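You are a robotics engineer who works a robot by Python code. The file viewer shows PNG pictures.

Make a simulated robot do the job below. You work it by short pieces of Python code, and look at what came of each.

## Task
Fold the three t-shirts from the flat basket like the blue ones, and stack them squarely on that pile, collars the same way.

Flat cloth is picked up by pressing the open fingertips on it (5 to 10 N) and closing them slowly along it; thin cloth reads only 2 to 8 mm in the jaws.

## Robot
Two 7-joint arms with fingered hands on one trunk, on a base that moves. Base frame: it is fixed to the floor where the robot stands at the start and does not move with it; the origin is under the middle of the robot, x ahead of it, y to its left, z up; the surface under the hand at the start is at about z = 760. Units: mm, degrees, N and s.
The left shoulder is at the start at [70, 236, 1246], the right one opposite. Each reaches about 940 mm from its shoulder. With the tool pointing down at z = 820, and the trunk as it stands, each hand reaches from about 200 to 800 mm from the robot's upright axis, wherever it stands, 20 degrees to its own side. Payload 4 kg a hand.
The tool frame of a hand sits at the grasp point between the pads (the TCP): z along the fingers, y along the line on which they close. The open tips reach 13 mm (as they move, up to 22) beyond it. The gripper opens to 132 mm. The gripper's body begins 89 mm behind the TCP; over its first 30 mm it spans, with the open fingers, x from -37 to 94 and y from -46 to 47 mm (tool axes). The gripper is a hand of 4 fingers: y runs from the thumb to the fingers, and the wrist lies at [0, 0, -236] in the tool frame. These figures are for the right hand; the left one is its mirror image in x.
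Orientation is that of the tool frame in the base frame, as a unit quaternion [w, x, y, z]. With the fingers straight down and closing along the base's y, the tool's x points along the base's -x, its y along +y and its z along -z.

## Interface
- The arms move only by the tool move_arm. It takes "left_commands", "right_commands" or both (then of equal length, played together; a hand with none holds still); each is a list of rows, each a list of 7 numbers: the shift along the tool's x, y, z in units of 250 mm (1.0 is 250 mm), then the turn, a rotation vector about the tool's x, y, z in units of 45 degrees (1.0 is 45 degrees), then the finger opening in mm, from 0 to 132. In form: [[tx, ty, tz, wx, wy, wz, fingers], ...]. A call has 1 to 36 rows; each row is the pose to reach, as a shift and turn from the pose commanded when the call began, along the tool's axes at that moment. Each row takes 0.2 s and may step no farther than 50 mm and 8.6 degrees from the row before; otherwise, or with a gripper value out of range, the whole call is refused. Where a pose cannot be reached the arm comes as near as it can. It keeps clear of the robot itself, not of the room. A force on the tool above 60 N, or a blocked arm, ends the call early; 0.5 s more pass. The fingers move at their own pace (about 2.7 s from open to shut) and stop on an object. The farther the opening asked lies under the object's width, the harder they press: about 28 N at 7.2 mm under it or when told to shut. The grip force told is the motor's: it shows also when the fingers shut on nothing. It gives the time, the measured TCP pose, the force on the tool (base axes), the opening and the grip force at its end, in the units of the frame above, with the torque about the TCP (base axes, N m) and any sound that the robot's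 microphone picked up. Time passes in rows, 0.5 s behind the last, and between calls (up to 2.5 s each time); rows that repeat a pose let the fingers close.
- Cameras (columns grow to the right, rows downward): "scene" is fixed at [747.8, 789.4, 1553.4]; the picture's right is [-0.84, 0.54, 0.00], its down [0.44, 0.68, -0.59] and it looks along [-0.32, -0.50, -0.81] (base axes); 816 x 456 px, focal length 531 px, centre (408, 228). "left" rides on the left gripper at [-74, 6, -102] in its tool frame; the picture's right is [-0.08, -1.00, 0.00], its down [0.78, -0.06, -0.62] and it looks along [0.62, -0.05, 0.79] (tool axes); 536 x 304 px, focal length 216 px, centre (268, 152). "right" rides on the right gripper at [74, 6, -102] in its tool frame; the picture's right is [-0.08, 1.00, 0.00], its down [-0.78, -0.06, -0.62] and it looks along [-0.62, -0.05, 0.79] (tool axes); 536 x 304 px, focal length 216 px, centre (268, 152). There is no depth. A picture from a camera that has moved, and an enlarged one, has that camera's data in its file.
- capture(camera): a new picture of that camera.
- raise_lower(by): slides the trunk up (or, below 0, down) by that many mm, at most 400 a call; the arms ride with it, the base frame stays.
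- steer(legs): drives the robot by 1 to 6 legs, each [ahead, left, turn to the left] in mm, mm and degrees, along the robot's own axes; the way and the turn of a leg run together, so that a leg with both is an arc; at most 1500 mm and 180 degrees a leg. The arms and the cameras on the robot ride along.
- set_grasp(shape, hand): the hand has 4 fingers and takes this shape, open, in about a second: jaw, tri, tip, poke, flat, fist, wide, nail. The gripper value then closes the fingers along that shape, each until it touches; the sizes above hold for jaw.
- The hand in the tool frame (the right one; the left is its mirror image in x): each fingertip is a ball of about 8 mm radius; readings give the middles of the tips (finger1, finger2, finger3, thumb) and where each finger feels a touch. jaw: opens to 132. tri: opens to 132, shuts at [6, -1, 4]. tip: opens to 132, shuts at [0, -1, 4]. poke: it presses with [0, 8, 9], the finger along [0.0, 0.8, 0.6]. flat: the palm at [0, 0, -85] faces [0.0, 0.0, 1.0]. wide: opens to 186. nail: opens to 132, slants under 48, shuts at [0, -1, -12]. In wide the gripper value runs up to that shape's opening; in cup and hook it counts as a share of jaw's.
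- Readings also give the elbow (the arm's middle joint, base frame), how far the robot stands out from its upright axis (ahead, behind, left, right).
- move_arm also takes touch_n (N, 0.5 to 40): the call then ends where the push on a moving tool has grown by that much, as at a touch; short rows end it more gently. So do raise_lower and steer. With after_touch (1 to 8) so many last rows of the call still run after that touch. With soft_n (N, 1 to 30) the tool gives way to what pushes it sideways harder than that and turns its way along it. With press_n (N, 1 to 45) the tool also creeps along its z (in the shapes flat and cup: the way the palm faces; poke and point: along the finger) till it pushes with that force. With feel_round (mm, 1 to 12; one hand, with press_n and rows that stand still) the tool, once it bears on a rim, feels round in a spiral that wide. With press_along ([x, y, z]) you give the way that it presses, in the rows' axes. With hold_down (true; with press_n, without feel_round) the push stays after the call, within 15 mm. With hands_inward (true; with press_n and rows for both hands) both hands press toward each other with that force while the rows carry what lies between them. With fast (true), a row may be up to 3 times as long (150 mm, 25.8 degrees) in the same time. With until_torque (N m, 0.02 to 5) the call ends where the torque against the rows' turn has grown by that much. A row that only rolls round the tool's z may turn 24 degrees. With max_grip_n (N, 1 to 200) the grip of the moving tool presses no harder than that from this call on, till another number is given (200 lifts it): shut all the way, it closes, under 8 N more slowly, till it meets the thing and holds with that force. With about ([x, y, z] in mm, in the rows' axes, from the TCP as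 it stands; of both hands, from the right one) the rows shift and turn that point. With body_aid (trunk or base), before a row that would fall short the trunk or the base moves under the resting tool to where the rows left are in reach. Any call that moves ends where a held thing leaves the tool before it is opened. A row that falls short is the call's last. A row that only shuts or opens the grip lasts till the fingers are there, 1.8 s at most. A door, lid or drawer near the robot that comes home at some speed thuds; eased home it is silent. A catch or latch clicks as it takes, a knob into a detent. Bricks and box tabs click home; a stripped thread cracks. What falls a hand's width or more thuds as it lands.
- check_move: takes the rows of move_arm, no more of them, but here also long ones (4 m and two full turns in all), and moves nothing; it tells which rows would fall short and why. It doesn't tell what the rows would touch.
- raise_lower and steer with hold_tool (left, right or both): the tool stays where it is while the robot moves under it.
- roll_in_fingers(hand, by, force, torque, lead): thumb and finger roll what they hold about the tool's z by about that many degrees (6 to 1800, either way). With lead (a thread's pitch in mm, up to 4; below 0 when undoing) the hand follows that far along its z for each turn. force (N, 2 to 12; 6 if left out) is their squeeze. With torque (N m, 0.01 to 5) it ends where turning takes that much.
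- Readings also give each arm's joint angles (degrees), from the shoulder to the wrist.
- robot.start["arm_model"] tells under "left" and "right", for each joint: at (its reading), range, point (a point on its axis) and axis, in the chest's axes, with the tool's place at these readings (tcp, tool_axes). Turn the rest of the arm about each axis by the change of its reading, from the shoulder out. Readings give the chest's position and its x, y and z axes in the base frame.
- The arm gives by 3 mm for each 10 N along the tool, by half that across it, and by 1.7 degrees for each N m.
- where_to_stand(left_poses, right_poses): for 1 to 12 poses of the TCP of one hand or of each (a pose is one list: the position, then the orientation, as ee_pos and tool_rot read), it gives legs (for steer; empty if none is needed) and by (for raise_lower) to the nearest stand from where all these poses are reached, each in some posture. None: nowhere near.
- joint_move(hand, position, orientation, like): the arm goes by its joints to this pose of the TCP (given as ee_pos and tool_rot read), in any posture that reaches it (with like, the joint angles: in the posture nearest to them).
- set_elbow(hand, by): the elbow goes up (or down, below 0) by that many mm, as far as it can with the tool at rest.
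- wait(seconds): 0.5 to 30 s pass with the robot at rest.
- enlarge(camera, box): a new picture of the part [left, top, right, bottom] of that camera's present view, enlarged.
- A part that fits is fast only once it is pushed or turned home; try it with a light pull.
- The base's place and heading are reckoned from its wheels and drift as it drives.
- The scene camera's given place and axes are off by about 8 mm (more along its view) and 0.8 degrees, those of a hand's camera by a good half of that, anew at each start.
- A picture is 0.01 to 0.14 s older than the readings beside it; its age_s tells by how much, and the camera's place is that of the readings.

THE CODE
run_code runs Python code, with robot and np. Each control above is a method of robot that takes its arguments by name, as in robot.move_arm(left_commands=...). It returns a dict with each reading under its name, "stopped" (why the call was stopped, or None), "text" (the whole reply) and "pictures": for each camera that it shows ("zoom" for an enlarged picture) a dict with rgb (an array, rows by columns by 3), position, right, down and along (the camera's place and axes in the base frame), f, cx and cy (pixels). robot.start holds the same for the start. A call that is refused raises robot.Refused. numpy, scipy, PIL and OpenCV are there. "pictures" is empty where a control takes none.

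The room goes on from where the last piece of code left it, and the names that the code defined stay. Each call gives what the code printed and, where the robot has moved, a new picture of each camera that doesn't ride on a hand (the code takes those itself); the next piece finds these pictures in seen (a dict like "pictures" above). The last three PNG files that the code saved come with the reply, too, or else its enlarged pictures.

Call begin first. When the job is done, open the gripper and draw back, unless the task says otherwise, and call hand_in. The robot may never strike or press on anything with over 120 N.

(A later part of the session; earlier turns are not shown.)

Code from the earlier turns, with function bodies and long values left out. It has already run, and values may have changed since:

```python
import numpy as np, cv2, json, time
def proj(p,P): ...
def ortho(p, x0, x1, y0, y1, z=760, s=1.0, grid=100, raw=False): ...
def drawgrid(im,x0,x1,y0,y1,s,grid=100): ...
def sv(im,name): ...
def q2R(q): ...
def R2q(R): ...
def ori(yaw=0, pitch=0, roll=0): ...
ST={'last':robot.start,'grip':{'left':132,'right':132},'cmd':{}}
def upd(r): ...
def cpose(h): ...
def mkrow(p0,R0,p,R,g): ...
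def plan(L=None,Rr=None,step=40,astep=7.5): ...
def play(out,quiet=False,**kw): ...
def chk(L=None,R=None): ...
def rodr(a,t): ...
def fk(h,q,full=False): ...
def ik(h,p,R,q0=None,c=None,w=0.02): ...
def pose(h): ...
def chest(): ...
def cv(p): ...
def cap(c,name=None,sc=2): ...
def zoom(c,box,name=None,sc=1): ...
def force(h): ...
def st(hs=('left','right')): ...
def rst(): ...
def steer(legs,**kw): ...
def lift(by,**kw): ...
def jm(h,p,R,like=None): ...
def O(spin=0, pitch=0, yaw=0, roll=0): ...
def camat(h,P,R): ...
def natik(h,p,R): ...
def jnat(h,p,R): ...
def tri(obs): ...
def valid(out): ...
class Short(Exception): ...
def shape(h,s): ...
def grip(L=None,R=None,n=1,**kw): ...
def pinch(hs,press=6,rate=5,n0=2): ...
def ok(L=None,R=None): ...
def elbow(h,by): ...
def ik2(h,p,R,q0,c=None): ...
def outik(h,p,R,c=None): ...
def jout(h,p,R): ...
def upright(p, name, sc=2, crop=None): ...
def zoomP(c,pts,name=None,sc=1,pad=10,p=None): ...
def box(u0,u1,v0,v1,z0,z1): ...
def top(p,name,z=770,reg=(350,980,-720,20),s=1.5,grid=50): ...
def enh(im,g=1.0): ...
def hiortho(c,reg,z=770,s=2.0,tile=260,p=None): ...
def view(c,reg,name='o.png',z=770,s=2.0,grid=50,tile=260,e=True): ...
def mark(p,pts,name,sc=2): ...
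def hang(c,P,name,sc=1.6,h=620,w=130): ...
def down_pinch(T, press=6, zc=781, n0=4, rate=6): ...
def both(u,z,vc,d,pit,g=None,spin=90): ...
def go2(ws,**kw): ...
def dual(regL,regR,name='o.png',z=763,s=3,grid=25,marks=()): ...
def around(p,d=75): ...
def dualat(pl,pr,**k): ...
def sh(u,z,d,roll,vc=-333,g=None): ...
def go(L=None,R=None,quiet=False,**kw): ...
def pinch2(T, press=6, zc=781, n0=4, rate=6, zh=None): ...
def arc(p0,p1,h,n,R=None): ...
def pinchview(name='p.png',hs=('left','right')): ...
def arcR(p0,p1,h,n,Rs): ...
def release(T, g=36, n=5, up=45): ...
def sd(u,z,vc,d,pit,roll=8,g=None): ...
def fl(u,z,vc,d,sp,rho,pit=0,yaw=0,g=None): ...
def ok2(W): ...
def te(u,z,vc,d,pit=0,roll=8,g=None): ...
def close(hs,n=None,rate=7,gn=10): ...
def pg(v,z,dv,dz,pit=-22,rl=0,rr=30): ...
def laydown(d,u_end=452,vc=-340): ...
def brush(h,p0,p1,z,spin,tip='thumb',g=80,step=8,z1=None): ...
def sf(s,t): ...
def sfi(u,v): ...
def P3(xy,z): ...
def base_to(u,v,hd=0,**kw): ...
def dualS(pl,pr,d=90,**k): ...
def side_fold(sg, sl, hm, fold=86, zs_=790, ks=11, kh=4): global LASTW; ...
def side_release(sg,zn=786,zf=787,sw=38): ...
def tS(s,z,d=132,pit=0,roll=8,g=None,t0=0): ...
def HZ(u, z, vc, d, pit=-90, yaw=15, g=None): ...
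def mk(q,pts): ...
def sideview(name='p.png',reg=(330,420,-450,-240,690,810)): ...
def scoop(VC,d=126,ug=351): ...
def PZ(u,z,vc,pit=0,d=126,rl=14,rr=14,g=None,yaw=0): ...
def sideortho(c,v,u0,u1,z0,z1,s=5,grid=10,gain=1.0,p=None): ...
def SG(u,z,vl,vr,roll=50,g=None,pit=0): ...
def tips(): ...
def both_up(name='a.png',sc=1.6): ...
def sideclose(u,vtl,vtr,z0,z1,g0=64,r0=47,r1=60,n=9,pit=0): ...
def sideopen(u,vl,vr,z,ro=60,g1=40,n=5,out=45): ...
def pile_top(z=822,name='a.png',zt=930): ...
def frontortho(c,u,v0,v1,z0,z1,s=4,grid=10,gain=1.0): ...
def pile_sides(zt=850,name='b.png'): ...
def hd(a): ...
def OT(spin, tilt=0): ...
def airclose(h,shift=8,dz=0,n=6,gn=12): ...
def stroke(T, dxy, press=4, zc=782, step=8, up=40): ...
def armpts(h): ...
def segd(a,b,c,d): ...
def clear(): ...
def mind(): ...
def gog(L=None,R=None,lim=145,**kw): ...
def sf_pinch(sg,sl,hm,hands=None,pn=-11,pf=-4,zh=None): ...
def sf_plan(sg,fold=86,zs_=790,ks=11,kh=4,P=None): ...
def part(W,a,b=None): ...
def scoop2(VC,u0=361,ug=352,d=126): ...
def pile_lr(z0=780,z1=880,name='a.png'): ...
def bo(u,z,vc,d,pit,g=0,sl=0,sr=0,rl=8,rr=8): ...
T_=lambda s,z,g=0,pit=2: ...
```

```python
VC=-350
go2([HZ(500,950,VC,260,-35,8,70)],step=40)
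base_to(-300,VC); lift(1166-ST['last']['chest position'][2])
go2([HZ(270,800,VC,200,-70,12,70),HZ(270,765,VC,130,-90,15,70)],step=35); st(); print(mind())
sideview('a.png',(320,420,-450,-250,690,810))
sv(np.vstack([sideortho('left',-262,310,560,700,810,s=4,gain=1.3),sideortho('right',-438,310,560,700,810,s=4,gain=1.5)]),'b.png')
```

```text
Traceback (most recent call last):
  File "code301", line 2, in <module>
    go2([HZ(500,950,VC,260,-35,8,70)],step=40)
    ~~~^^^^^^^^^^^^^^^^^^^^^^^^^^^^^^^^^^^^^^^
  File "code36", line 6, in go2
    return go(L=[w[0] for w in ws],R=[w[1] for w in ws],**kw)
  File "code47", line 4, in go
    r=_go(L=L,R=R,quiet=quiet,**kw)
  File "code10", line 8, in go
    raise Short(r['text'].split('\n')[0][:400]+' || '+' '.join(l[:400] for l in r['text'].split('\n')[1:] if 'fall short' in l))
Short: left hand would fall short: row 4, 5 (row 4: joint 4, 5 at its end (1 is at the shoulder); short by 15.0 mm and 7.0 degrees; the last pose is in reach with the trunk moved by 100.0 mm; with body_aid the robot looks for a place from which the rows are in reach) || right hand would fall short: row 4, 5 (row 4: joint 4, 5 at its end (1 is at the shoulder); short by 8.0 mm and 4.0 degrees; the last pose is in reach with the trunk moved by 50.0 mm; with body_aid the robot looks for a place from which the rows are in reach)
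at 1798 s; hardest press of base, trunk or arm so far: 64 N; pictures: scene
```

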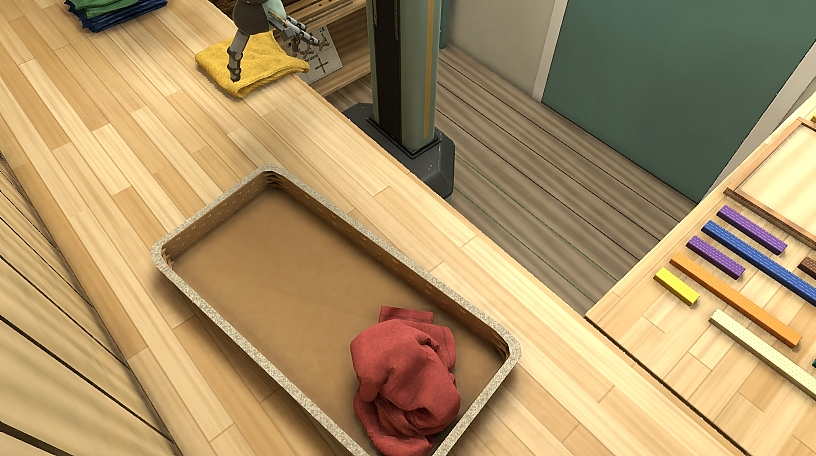

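```python
go2([HZ(620,950,VC,260,-35,8,70)],step=40)
base_to(-300,VC); lift(1166-ST['last']['chest position'][2]); st()
go2([HZ(270,800,VC,200,-70,12,70),HZ(270,765,VC,130,-90,15,70)],step=35); st(); print(mind())
sideview('a.png',(320,420,-450,-250,690,810))
sv(np.vstack([sideortho('left',-262,310,560,700,810,s=4,gain=1.3),sideortho('right',-438,310,560,700,810,s=4,gain=1.5)]),'b.png')
```

```text
t=1803.5 stopped=None base=[-298,-358,-0.7] chestz=1166
 l p=[234.3, -223.5, 857.6] z=[0.58, -0.14, -0.81] y=[-0.81, -0.0, -0.58] F=[-0.4, 0.1, -0.9] op=69.7 gf=0.1 j=[100, 44, -110, 130, -62, -38, -12] el=[48, 92, 1201]
 r p=[238.7, -485.5, 856.2] z=[0.57, 0.15, -0.81] y=[-0.82, 0.0, -0.57] F=[0.3, -0.0, 0.2] op=69.8 gf=0.0 j=[103, 41, -115, 128, -56, -35, -14] el=[44, -801, 1219]
t=1806.7 stopped=None base=[-298,-358,-0.7] chestz=1166
 l p=[272.4, -285.3, 763.4] z=[0.97, -0.26, -0.01] y=[-0.01, -0.0, -1.0] F=[0.3, -0.1, 0.6] op=69.8 gf=0.0 j=[46, 29, -121, 93, 83, -30, -138] el=[-9, 19, 935]
 r p=[270.6, -413.6, 765.9] z=[0.97, 0.26, -0.0] y=[-0.0, 0.0, -1.0] F=[-0.9, 0.4, -0.1] op=69.9 gf=0.1 j=[47, 26, -123, 91, 84, -31, -137] el=[-7, -717, 931]
242
at 1807 s; hardest press of base, trunk or arm so far: 64 N; pictures: scene, a.png, b.png
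```

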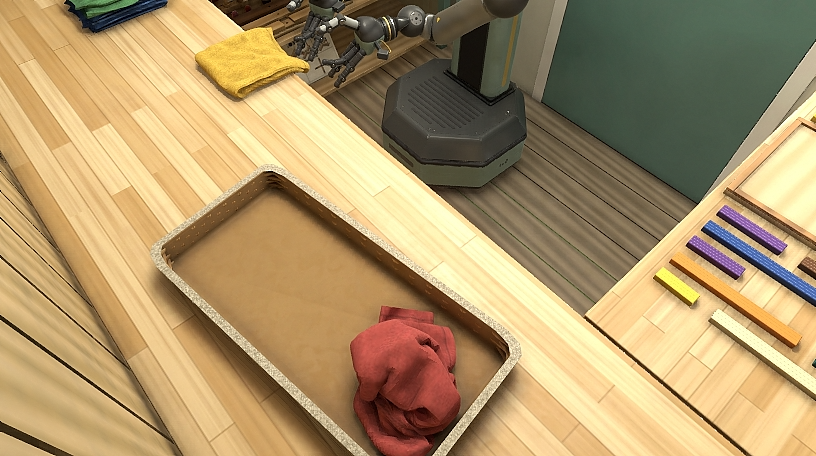

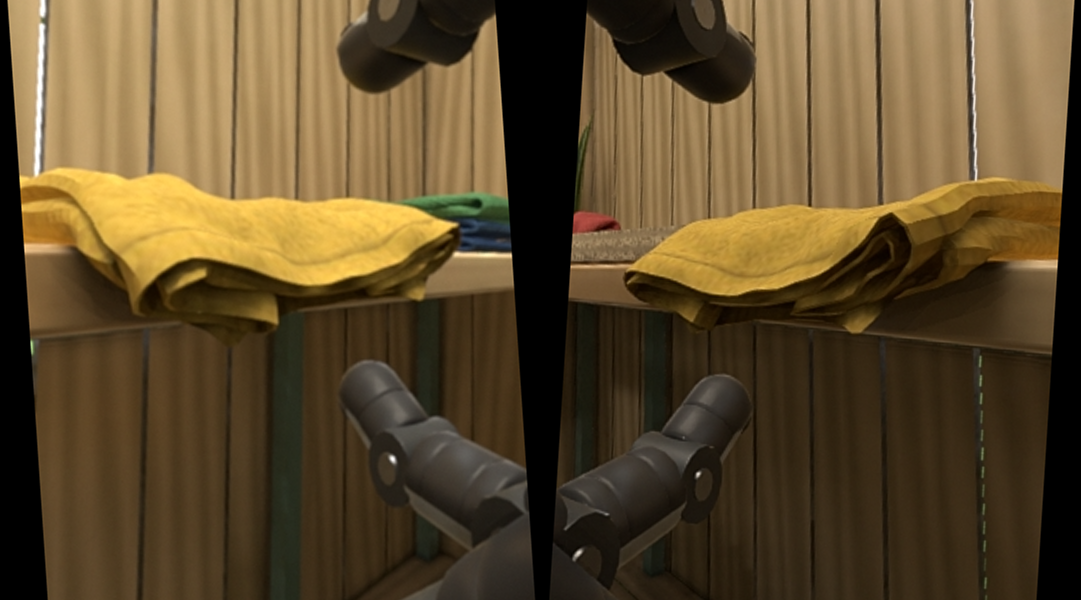

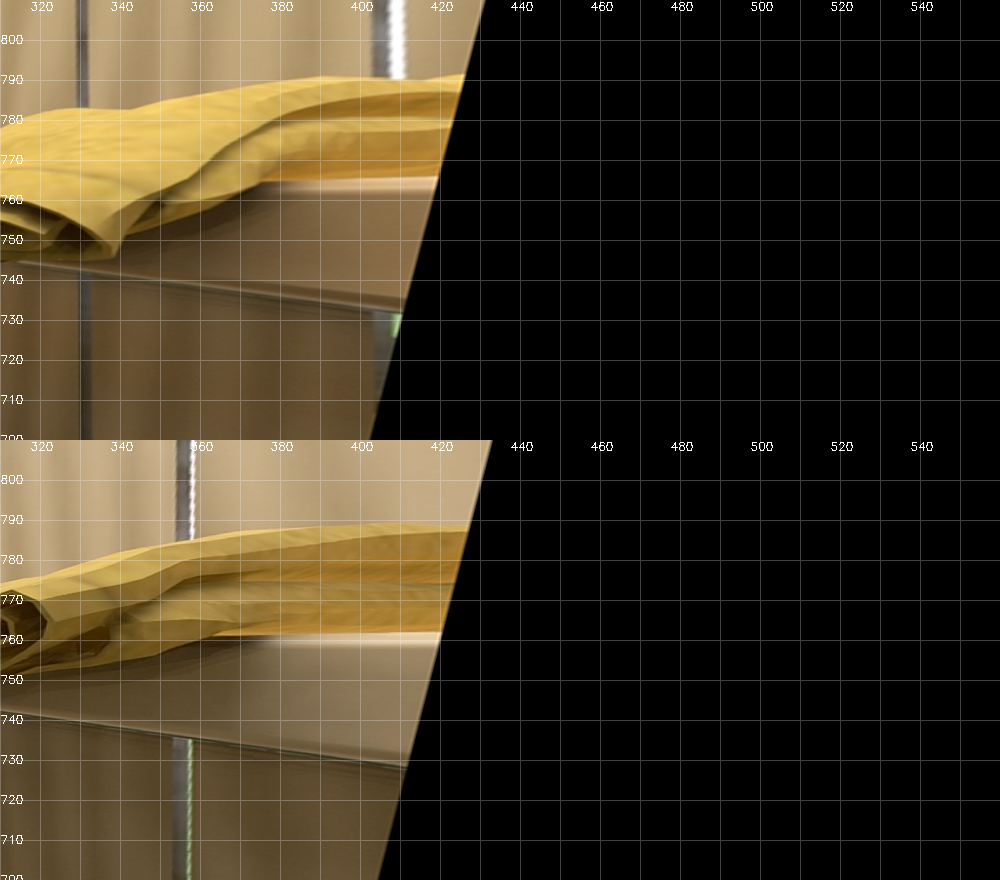

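```python
go2([HZ(300,750,VC,126,-90,15,86)],step=20)
go2([HZ(361,750,VC,126,-90,15,86)],step=12); st()
sideview('a.png',(320,420,-450,-250,690,810))
```

```text
t=1809.2 stopped=None base=[-298,-358,-0.7] chestz=1166
 l p=[362.7, -287.4, 748.0] z=[0.97, -0.26, -0.01] y=[-0.01, -0.0, -1.0] F=[0.6, 0.5, -0.5] op=84.5 gf=0.1 j=[42, 27, -104, 78, 63, -23, -126] el=[-10, 8, 923]
 r p=[362.4, -412.3, 748.8] z=[0.97, 0.26, 0.0] y=[0.0, 0.0, -1.0] F=[0.1, -1.2, -0.3] op=83.0 gf=0.1 j=[43, 24, -106, 77, 64, -24, -126] el=[-12, -709, 921]
at 1809 s; hardest press of base, trunk or arm so far: 64 N; pictures: scene, a.png
```

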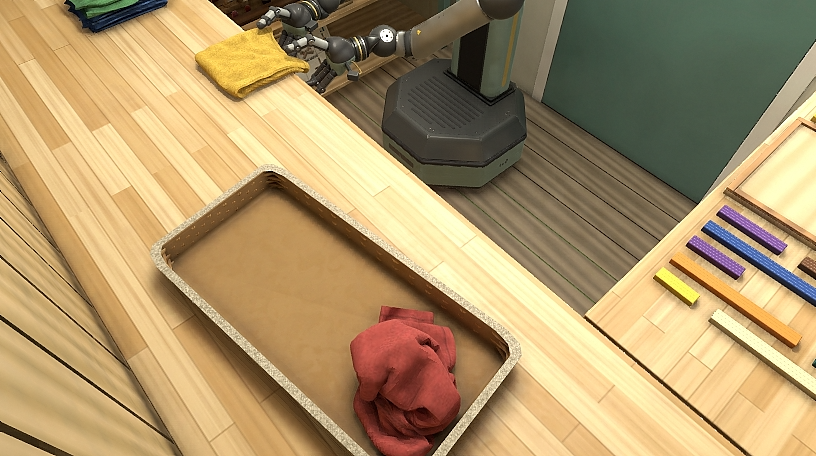

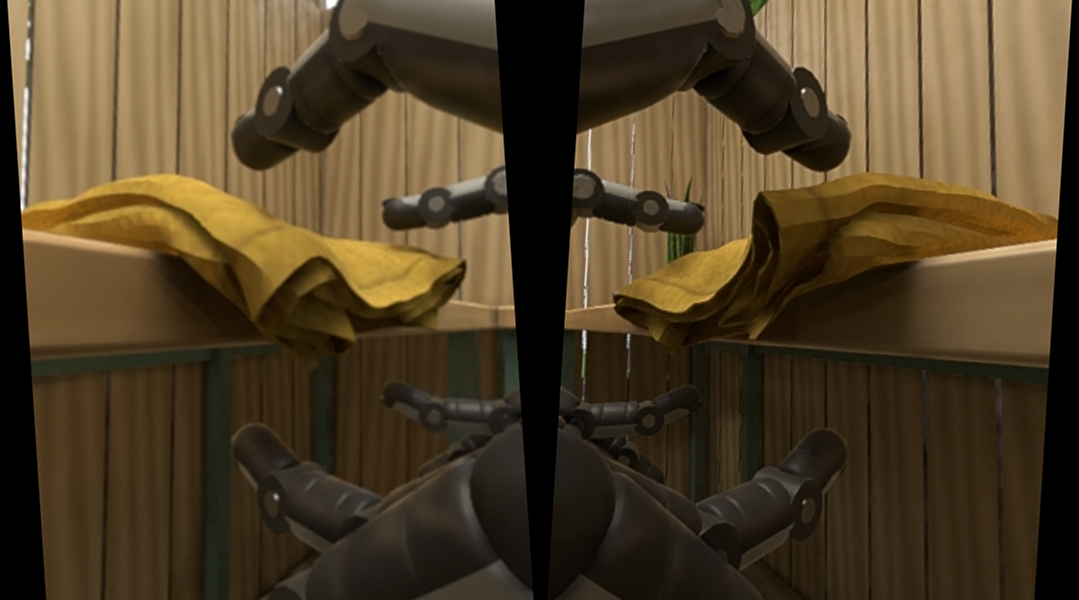

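```python
def scoop3(VC,u0=361,ug=353,d=126):
    ks=[(0,745,82),(.05,744,76),(.1,747,66),(.2,751,56),(.4,755,46),(.6,759,36),(.85,763,26),(1,766,17),(1,768,8),(1,768,0),(1,768,0),(1,768,0),(1,768,0)]
    return go2([HZ(u0+(ug-u0)*f,z,VC,d,-90,15,g) for f,z,g in ks],check=False,max_grip_n=15)
scoop3(VC); st()
sideview('a.png',(320,420,-450,-250,690,810))
zoomP('scene',box(320,560,-460,-240,750,800),'b.png')
```

```text
t=1812.5 stopped=None base=[-298,-358,-0.7] chestz=1166
 l p=[353.3, -285.9, 766.3] z=[0.97, -0.26, -0.01] y=[-0.01, -0.0, -1.0] F=[-0.2, -0.2, 0.9] op=0.0 gf=14.5 j=[43, 29, -104, 84, 64, -25, -130] el=[-12, 20, 929]
 r p=[353.5, -411.6, 766.2] z=[0.97, 0.26, 0.0] y=[0.0, 0.0, -1.0] F=[0.1, 0.7, 0.1] op=9.6 gf=15.3 j=[44, 26, -106, 82, 64, -25, -129] el=[-12, -719, 928]
at 1813 s; hardest press of base, trunk or arm so far: 64 N; pictures: scene, a.png, b.png
```

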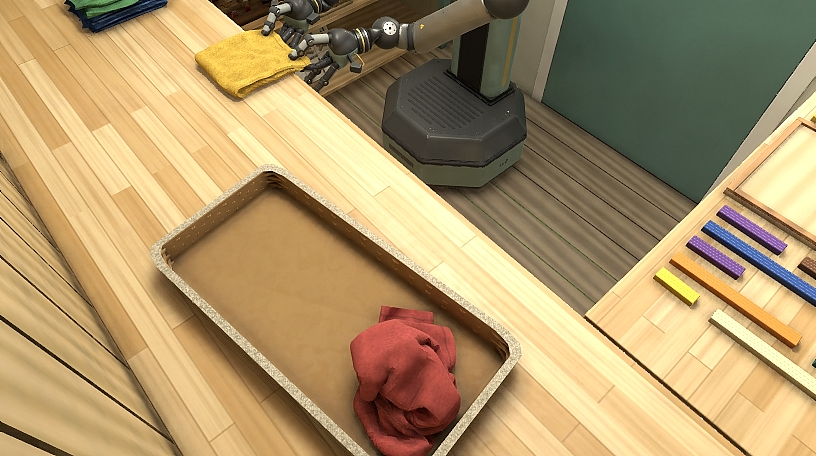

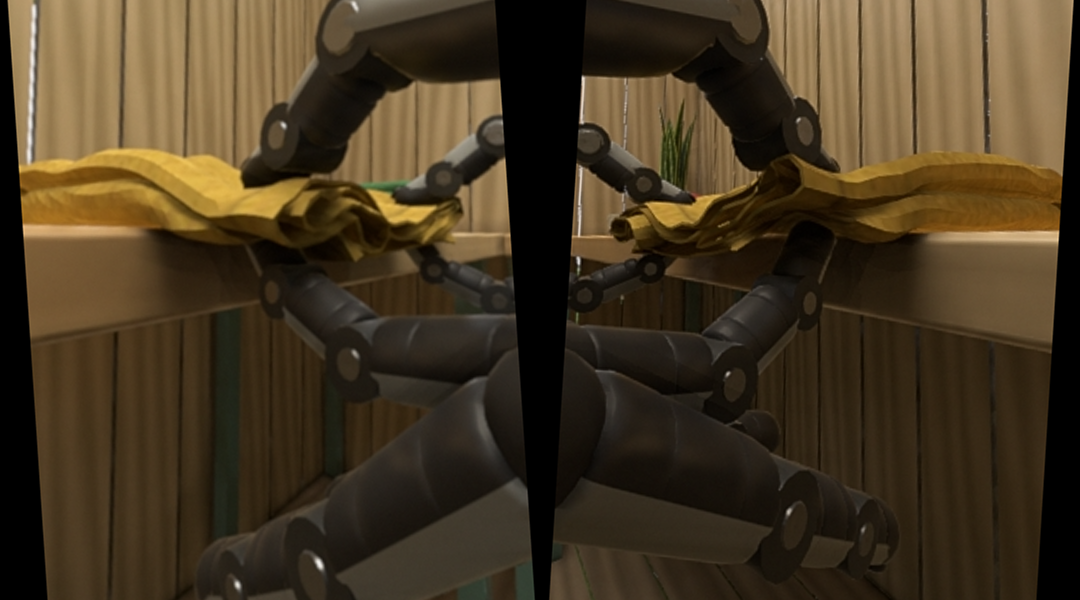

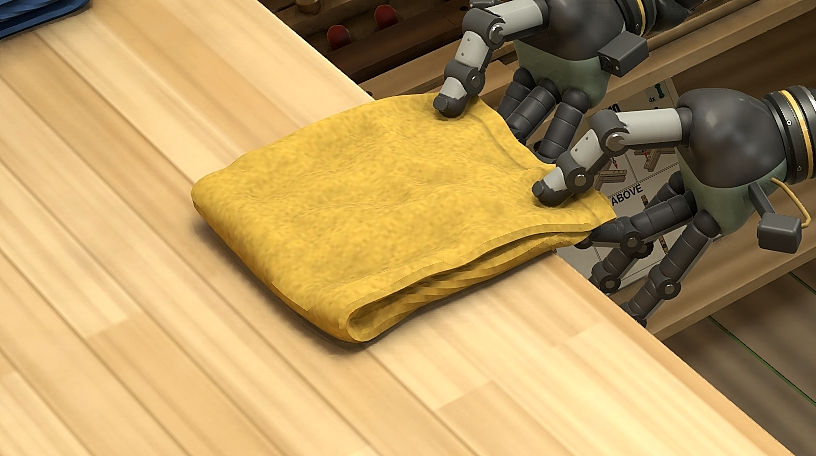

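```python
go2([HZ(352,800,VC,126,-90,15,0),HZ(358,870,VC,126,-80,15,0)],step=14); st()
sideview('c.png',(330,480,-450,-250,760,900))
go2([HZ(410,935,VC,126,-55,15,0),HZ(445,1000,VC,126,-30,14,0)],step=18); st()
both_up('a.png',1.4)
zoomP('scene',box(380,560,-460,-240,780,1000),'b.png')
```

```text
t=1815.2 stopped=None base=[-298,-358,-0.7] chestz=1166
 l p=[359.3, -289.2, 867.6] z=[0.95, -0.26, -0.17] y=[-0.18, -0.0, -0.98] F=[0.7, -0.0, -1.0] op=0.0 gf=15.2 j=[55, 40, -100, 108, 49, -45, -128] el=[10, 76, 998]
 r p=[359.5, -411.7, 867.5] z=[0.95, 0.26, -0.17] y=[-0.17, 0.0, -0.99] F=[-0.4, 0.6, -0.9] op=9.7 gf=14.7 j=[55, 37, -100, 107, 49, -45, -129] el=[5, -779, 993]
t=1818.4 stopped=None base=[-298,-358,-0.7] chestz=1166
 l p=[447.1, -287.3, 997.8] z=[0.48, -0.24, -0.84] y=[-0.87, 0.0, -0.5] F=[-0.7, -0.7, 0.1] op=0.0 gf=15.3 j=[87, 22, -64, 71, -81, -22, -52] el=[109, -21, 1165]
 r p=[446.0, -412.2, 999.4] z=[0.49, 0.24, -0.84] y=[-0.86, -0.0, -0.51] F=[-0.4, -0.2, -0.1] op=9.6 gf=14.6 j=[87, 19, -64, 70, -80, -23, -52] el=[106, -681, 1162]
at 1820 s; hardest press of base, trunk or arm so far: 64 N; pictures: scene, c.png, a.png, b.png
```

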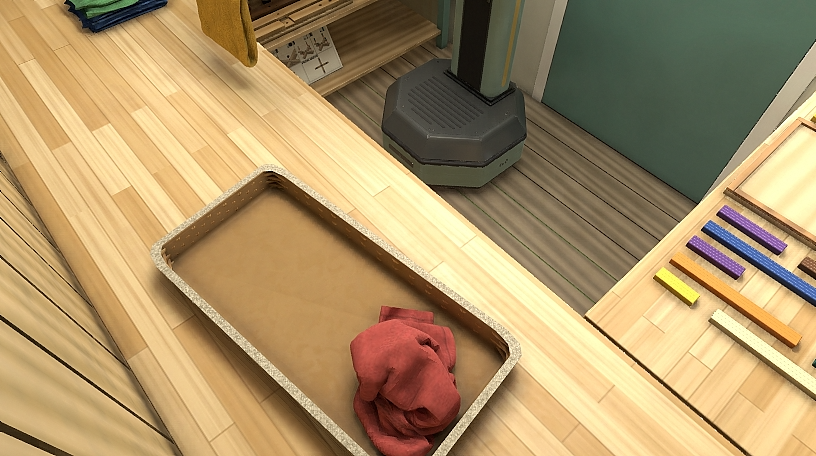

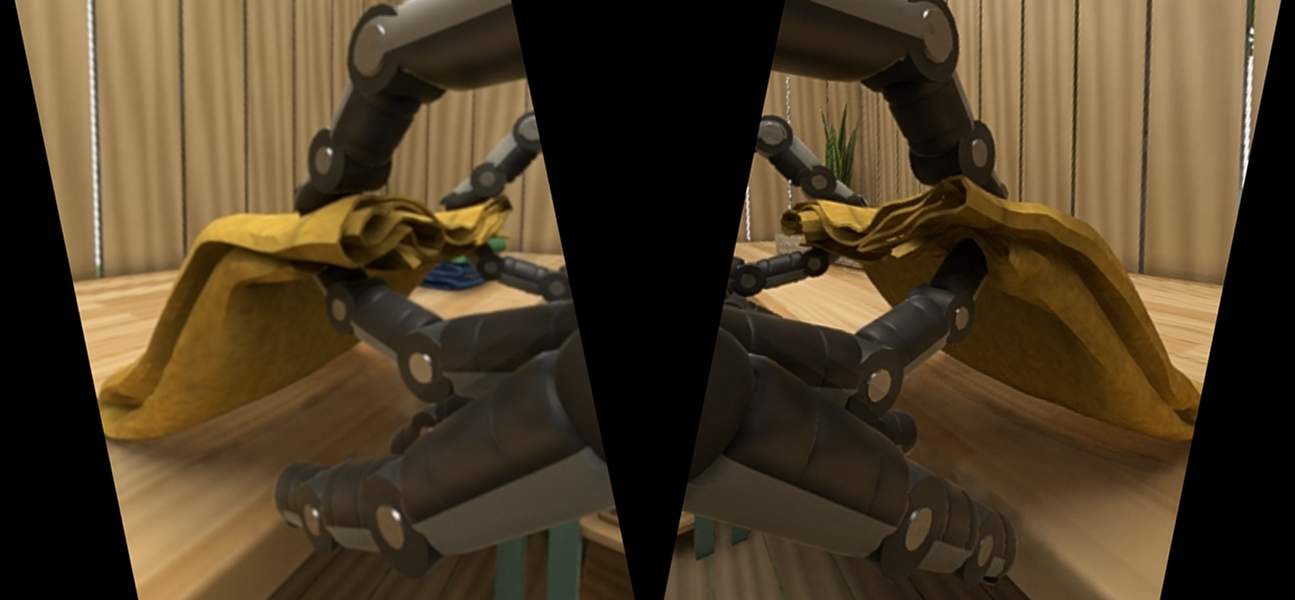

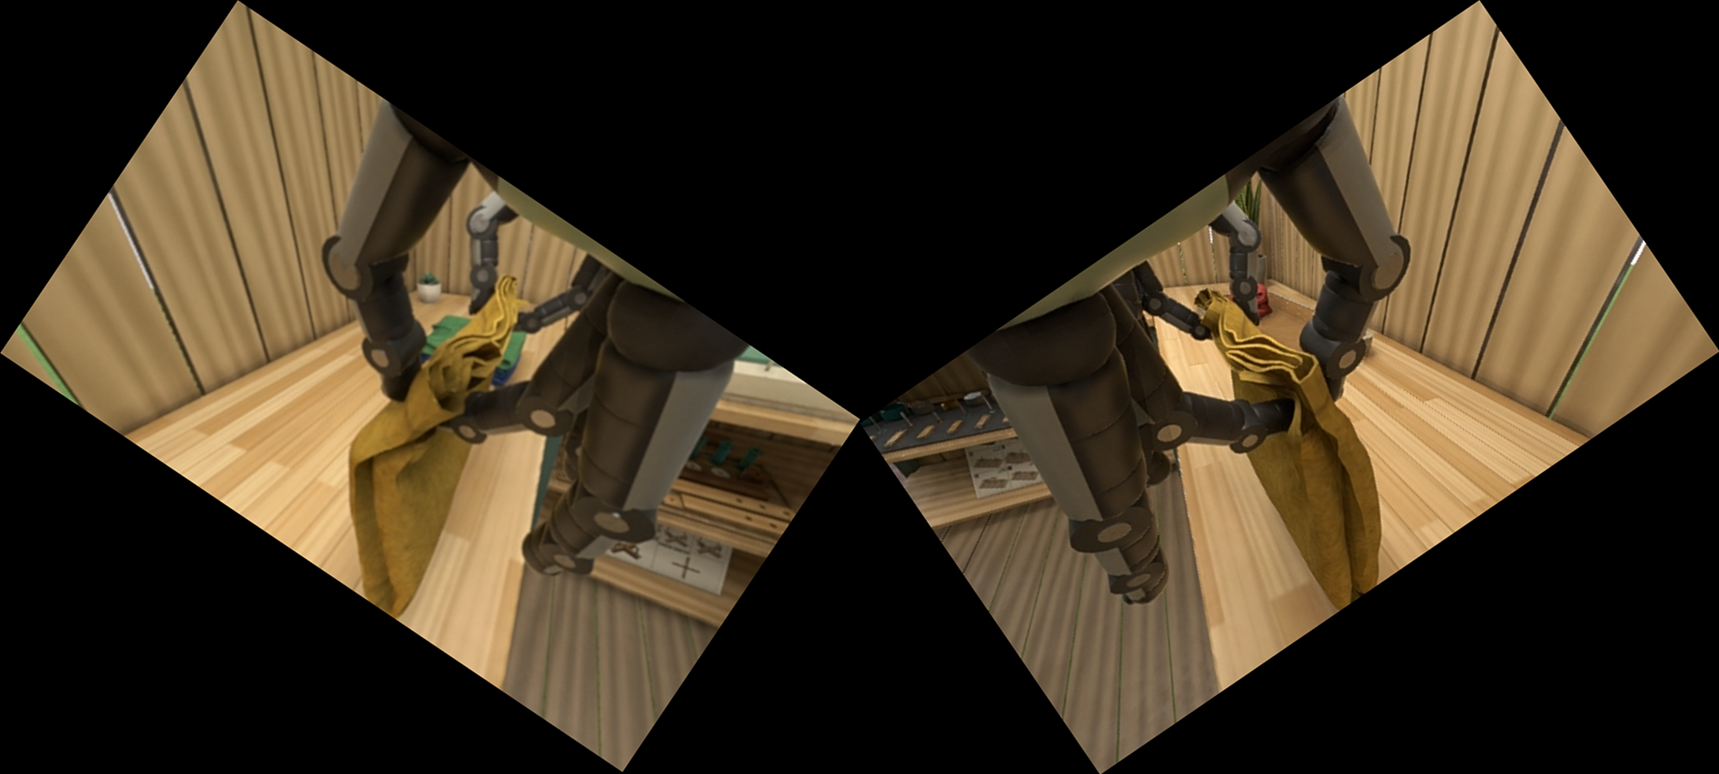

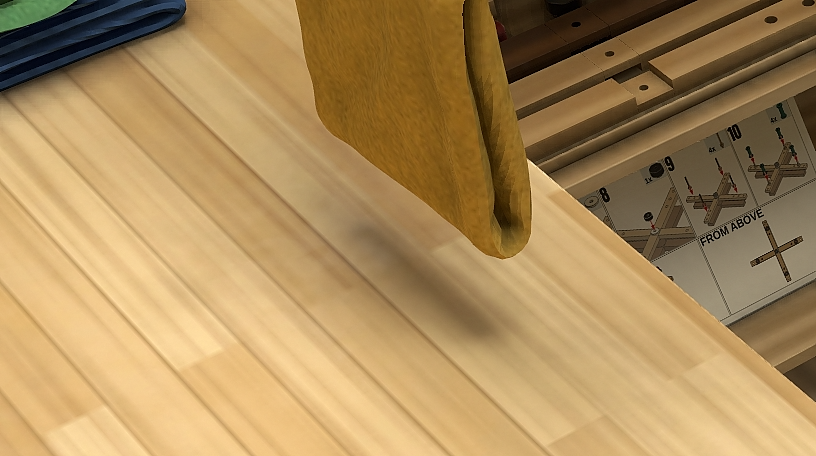

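```python
lift(70); base_to(-80,-350); st()
go2([HZ(430,1060,VC,126,-5,13,0)],step=25)
base_to(130,-505); lift(1285-ST['last']['chest position'][2]); st()
PV=-794
go2([PZ(560,1050,-680,8,g=0),PZ(520,1050,-750,8,g=0),PZ(455,1035,PV,8,g=0)],step=20); upd(robot.wait(seconds=1)); st(); print(mind())
both_up('a.png',1.4)
pile_lr(760,900,'b.png')
dual((400,720,-930,-650),(400,720,-930,-650),'c.png',z=822,s=2.7,grid=25)
```

```text
t=1823.7 stopped=None base=[-83,-349,-1.0] chestz=1236
 l p=[664.2, -282.5, 1068.2] z=[0.48, -0.25, -0.84] y=[-0.87, 0.01, -0.5] F=[-0.4, 0.3, 0.2] op=0.0 gf=14.9 j=[88, 22, -65, 71, -80, -22, -51] el=[327, -11, 1234]
 r p=[661.0, -408.8, 1068.6] z=[0.49, 0.24, -0.84] y=[-0.86, 0.0, -0.5] F=[-0.8, 0.2, -0.5] op=9.6 gf=15.5 j=[87, 19, -64, 70, -80, -23, -52] el=[323, -674, 1234]
t=1830.3 stopped=None base=[132,-502,-1.0] chestz=1284
 l p=[642.9, -439.9, 1108.6] z=[0.08, -0.22, -0.97] y=[-1.0, 0.0, -0.09] F=[0.4, -0.3, -0.6] op=0.0 gf=15.1 j=[111, 32, -94, 109, -78, 17, -10] el=[500, -112, 1395]
 r p=[641.7, -565.3, 1109.8] z=[0.09, 0.23, -0.97] y=[-1.0, 0.0, -0.09] F=[-0.0, 0.4, -0.9] op=9.0 gf=15.0 j=[110, 32, -92, 108, -79, 16, -11] el=[490, -895, 1388]
Traceback (most recent call last):
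  File "code306", line 5, in <module>
    go2([PZ(560,1050,-680,8,g=0),PZ(520,1050,-750,8,g=0),PZ(455,1035,PV,8,g=0)],step=20); upd(robot.wait(seconds=1)); st(); print(mind())
    ~~~^^^^^^^^^^^^^^^^^^^^^^^^^^^^^^^^^^^^^^^^^^^^^^^^^^^^^^^^^^^^^^^^^^^^^^^^^^^^^^^^^
  File "code36", line 6, in go2
    return go(L=[w[0] for w in ws],R=[w[1] for w in ws],**kw)
  File "code47", line 4, in go
    r=_go(L=L,R=R,quiet=quiet,**kw)
  File "code10", line 8, in go
    raise Short(r['text'].split('\n')[0][:400]+' || '+' '.join(l[:400] for l in r['text'].split('\n')[1:] if 'fall short' in l))
Short: right hand would fall short: row 12 (row 12: joint 3, 5 at its end (1 is at the shoulder); short by 7.0 mm and 0.0 degrees; another posture of the arm reaches the last pose; with body_aid the robot looks for a place from which the rows are in reach) ||
at 1831 s; hardest press of base, trunk or arm so far: 64 N; pictures: scene
```

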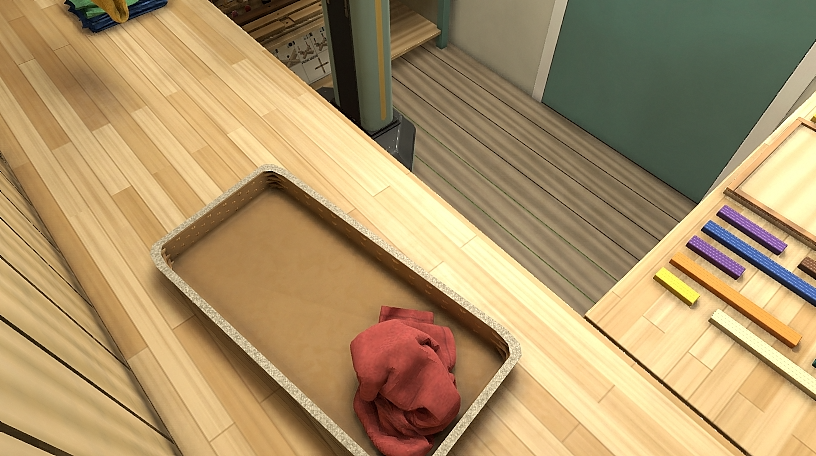

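```python
go2([PZ(560,1050,-680,8,g=0),PZ(520,1045,-750,8,g=0),PZ(468,1028,PV,8,g=0)],step=20); upd(robot.wait(seconds=1)); st(); print(mind())
both_up('a.png',1.4)
pile_lr(760,900,'b.png')
dual((400,720,-930,-650),(400,720,-930,-650),'c.png',z=822,s=2.7,grid=25)
```

```text
t=1838.9 stopped=None base=[132,-502,-1.0] chestz=1283
 l p=[467.3, -732.4, 1028.0] z=[-0.13, -0.24, -0.96] y=[-0.99, 0.0, 0.14] F=[-0.3, 0.2, 0.2] op=0.0 gf=15.3 j=[104, -11, -94, 94, -65, 16, 22] el=[531, -367, 1361]
 r p=[465.4, -858.6, 1026.7] z=[-0.14, 0.24, -0.96] y=[-0.99, 0.0, 0.14] F=[-0.9, 0.5, -0.1] op=9.0 gf=14.5 j=[146, 80, -141, 128, -84, 25, -45] el=[257, -1077, 1333]
233
at 1839 s; hardest press of base, trunk or arm so far: 64 N; pictures: scene, a.png, b.png, c.png
```

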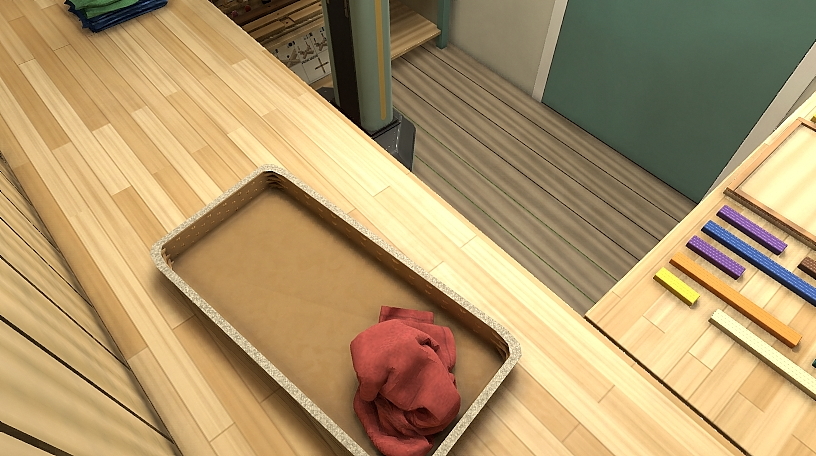

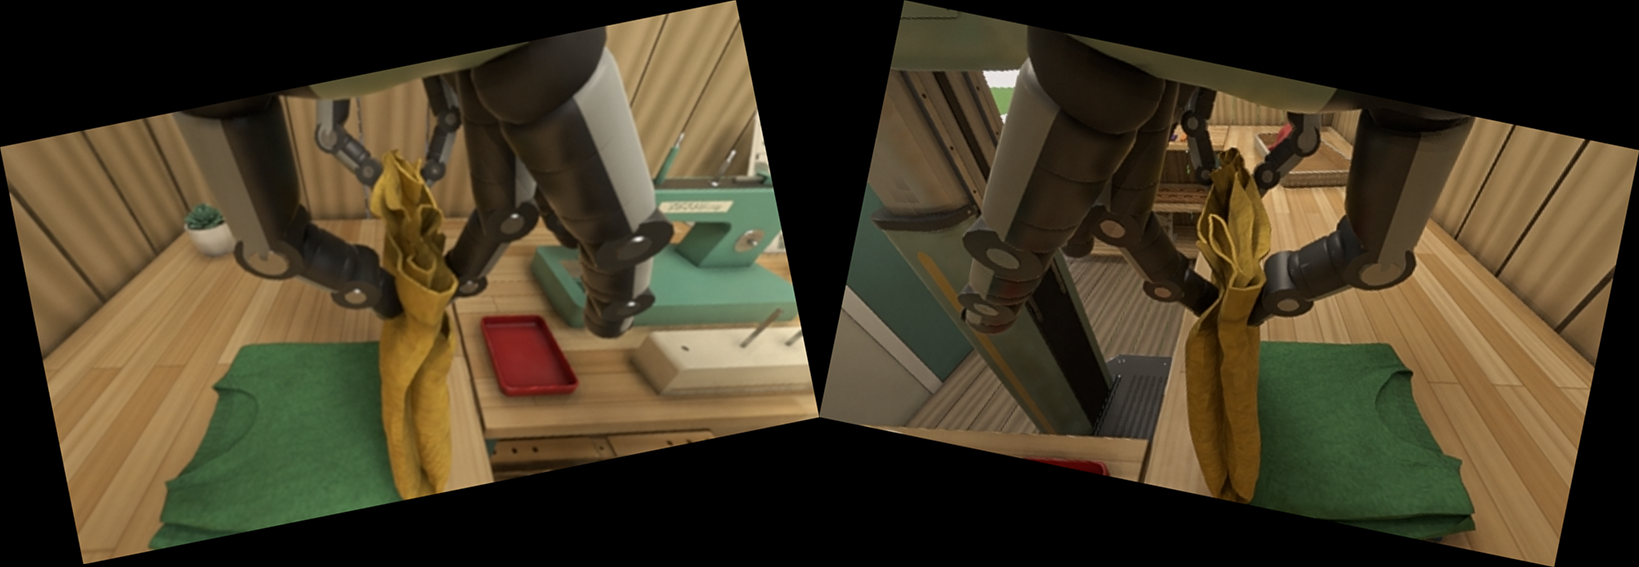

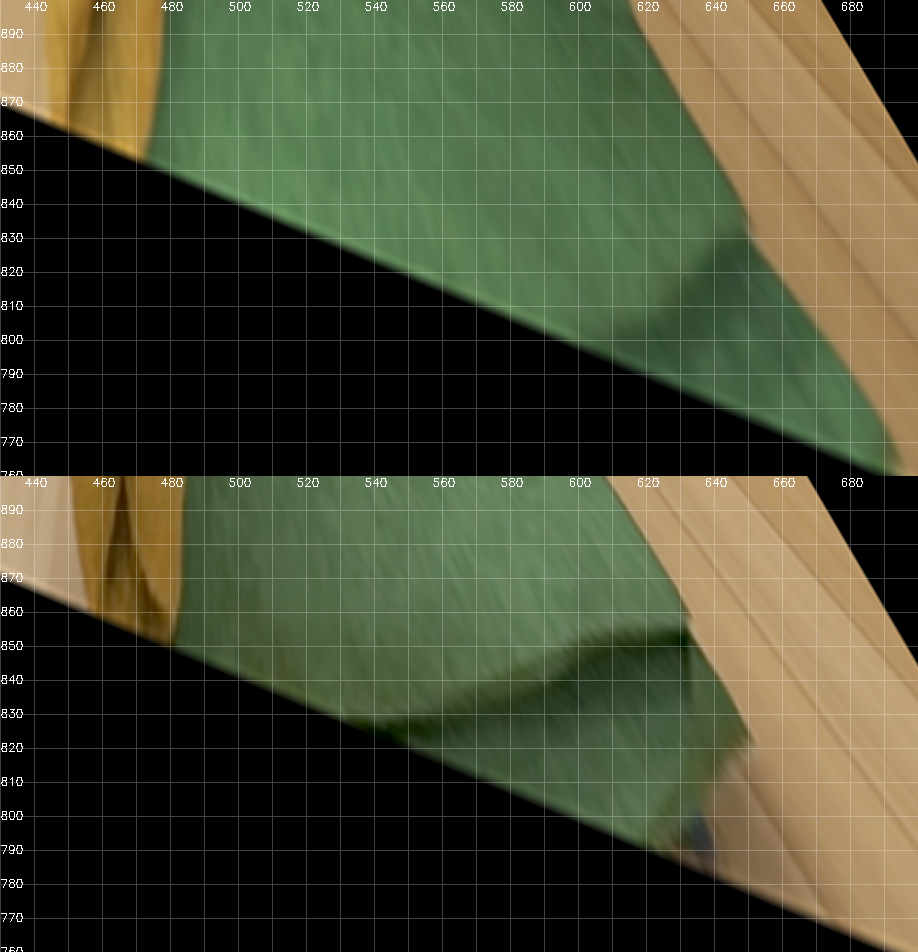

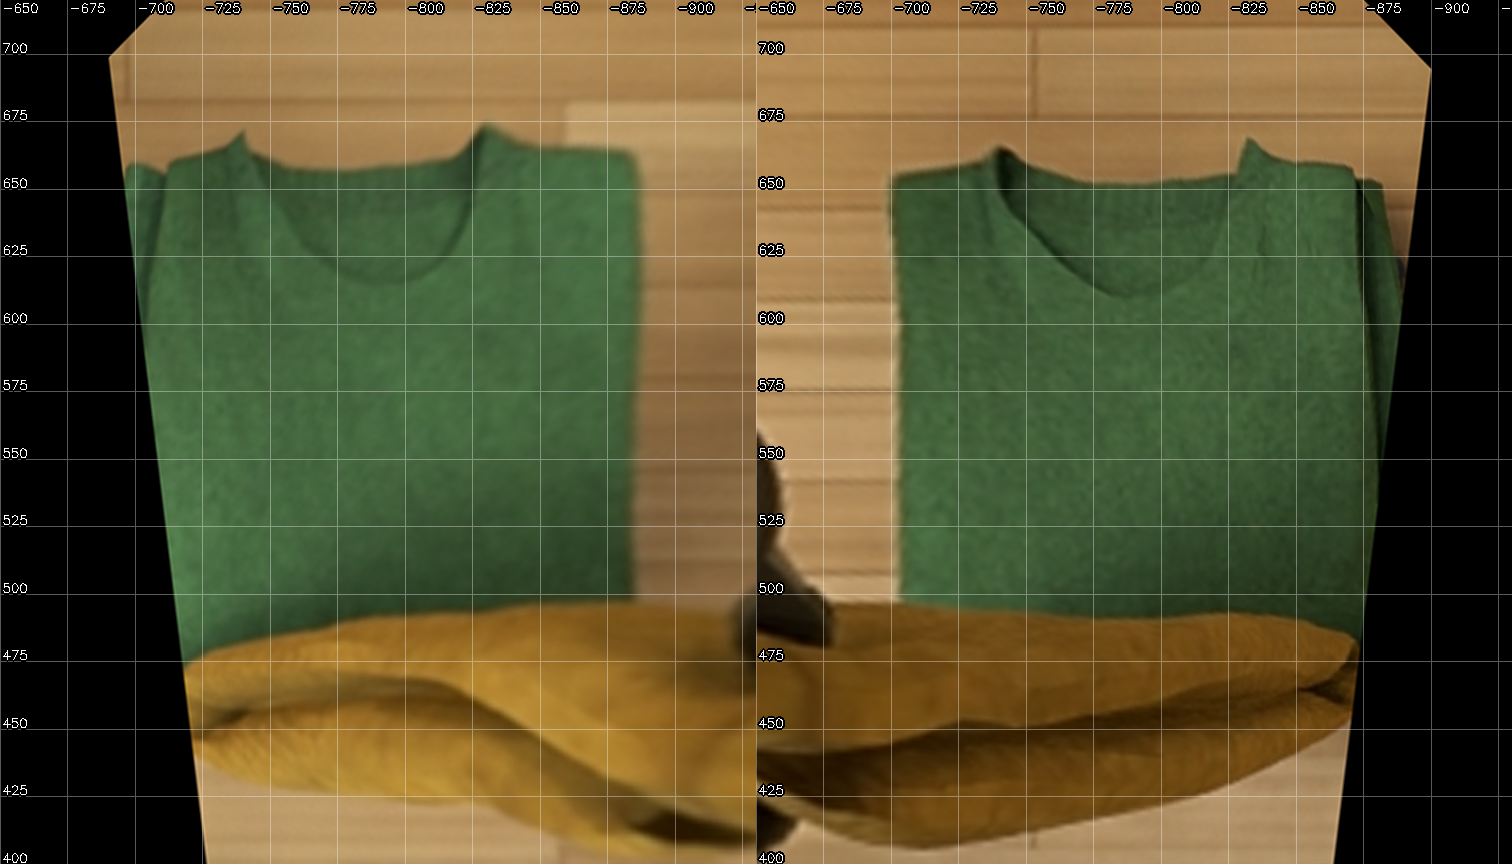

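```python
PV=-790
go2([PZ(465,1010,PV,8,g=0),PZ(465,998,PV,8,g=0),PZ(500,988,PV,8,g=0),PZ(540,954,PV,8,g=0),PZ(578,915,PV,8,g=0)],step=12); st(); print(mind())
both_up('a.png',1.4)
pile_lr(770,900,'b.png')
```

```text
t=1842.9 stopped=None base=[132,-502,-1.0] chestz=1283
 l p=[578.9, -729.2, 915.2] z=[-0.13, -0.24, -0.96] y=[-0.99, 0.0, 0.14] F=[-0.6, -0.9, -0.3] op=0.0 gf=14.9 j=[95, -14, -109, 71, -57, 18, 2] el=[532, -384, 1299]
 r p=[576.4, -854.3, 915.1] z=[-0.13, 0.24, -0.96] y=[-0.99, -0.0, 0.14] F=[0.2, 0.6, -0.4] op=9.0 gf=15.0 j=[108, 63, -126, 104, -67, 19, -51] el=[370, -1037, 1321]
232
at 1844 s; hardest press of base, trunk or arm so far: 64 N; pictures: scene, a.png, b.png
```

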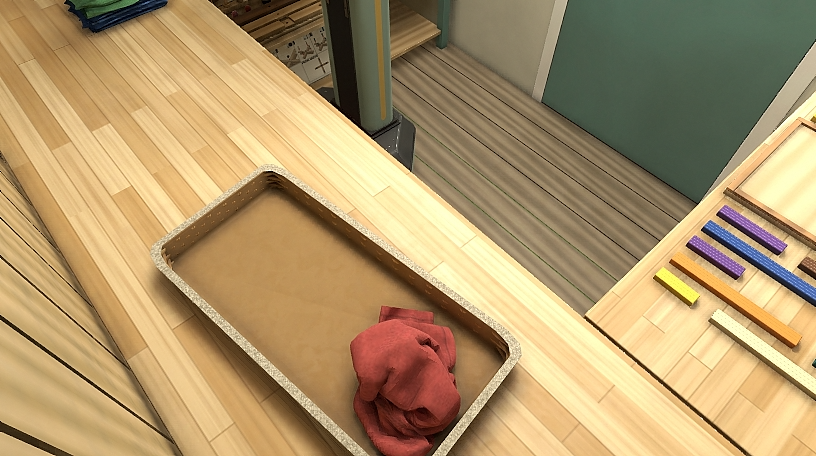

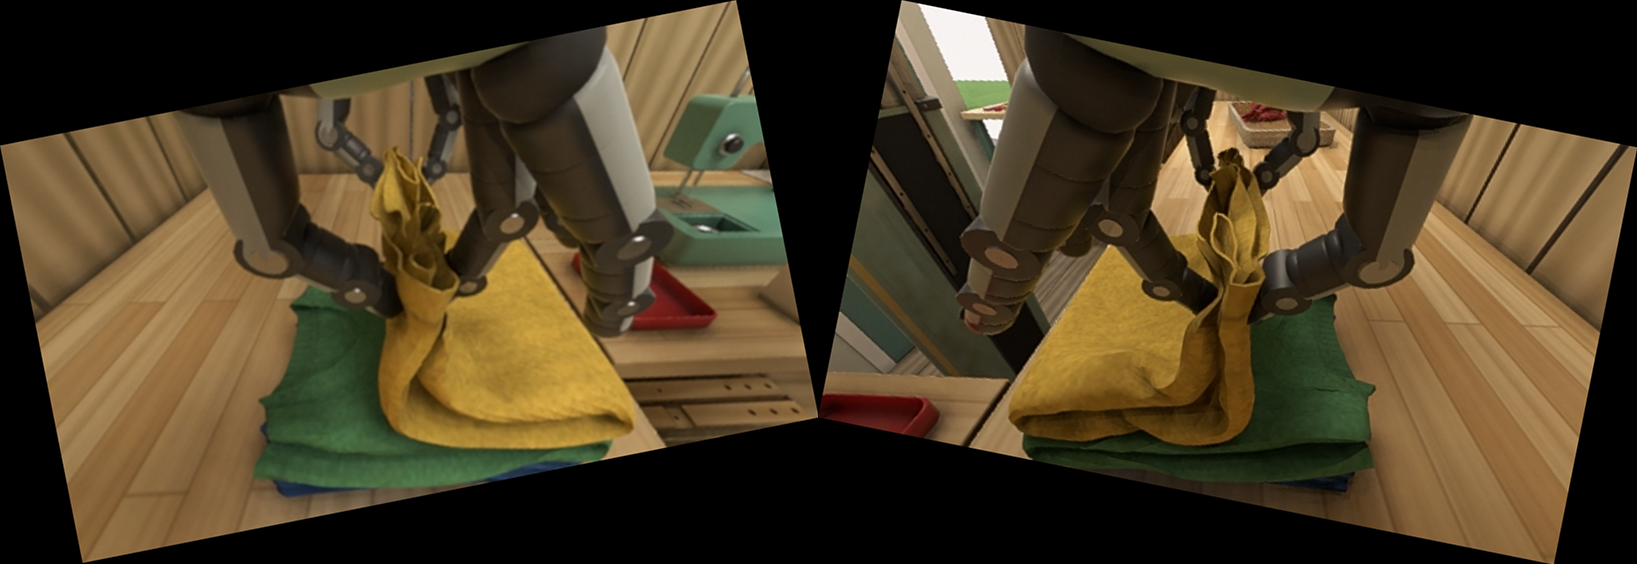

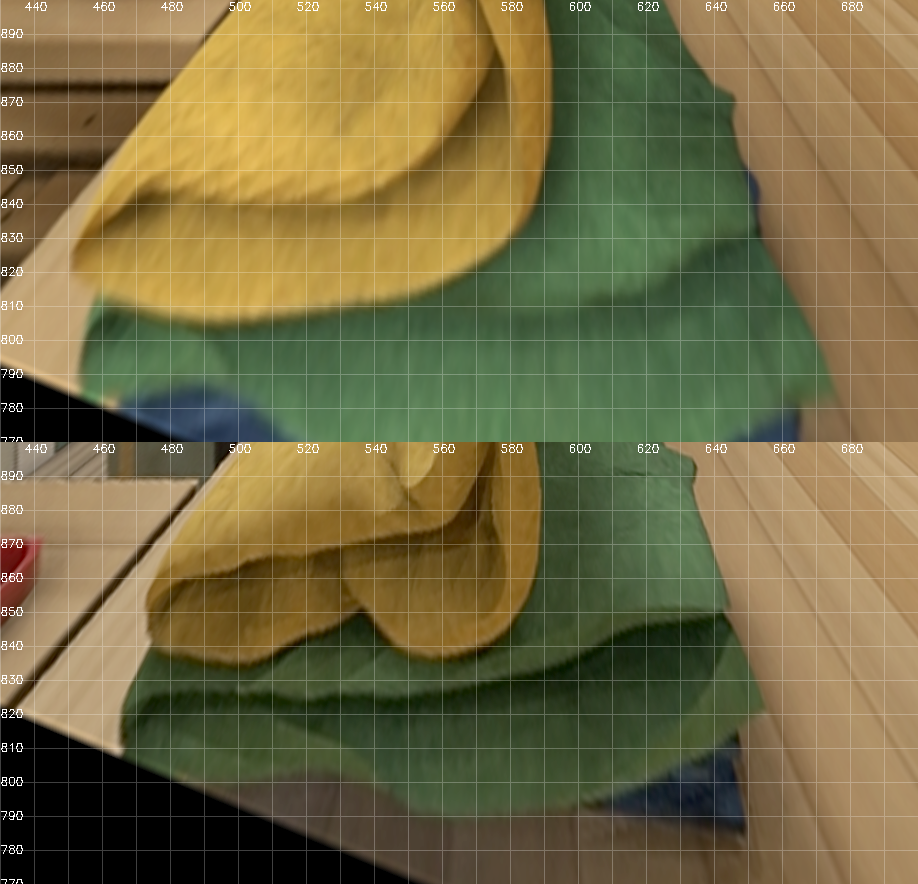

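```python
lift(-55,hold_tool='both'); st()
PV=-791
go2([PZ(606,886,PV,10,g=0),PZ(624,862,PV,15,g=0)],step=10); st(); print(mind())
both_up('a.png',1.4)
pile_lr(770,900,'b.png')
```

```text
t=1845.3 stopped=None base=[132,-502,-1.0] chestz=1228
 l p=[578.3, -729.6, 915.7] z=[-0.13, -0.24, -0.96] y=[-0.99, 0.0, 0.14] F=[-0.1, -0.3, 0.5] op=0.0 gf=15.3 j=[100, -13, -106, 74, -60, 22, 5] el=[529, -379, 1281]
 r p=[576.3, -853.5, 915.4] z=[-0.13, 0.24, -0.96] y=[-0.99, 0.0, 0.13] F=[-0.1, 0.3, 0.0] op=8.9 gf=15.0 j=[114, 65, -123, 106, -74, 22, -50] el=[358, -1042, 1283]
t=1847.5 stopped=None base=[132,-502,-1.0] chestz=1229
 l p=[624.6, -726.5, 861.2] z=[-0.25, -0.25, -0.94] y=[-0.97, -0.0, 0.26] F=[-0.3, -0.5, 0.1] op=0.0 gf=14.8 j=[94, -21, -116, 50, -58, 38, -8] el=[518, -418, 1235]
 r p=[624.3, -855.2, 861.6] z=[-0.26, 0.25, -0.94] y=[-0.96, -0.0, 0.26] F=[-0.0, -0.3, 0.5] op=9.0 gf=15.3 j=[103, 50, -125, 84, -71, 31, -57] el=[436, -987, 1271]
237
at 1849 s; hardest press of base, trunk or arm so far: 64 N; pictures: scene, a.png, b.png
```

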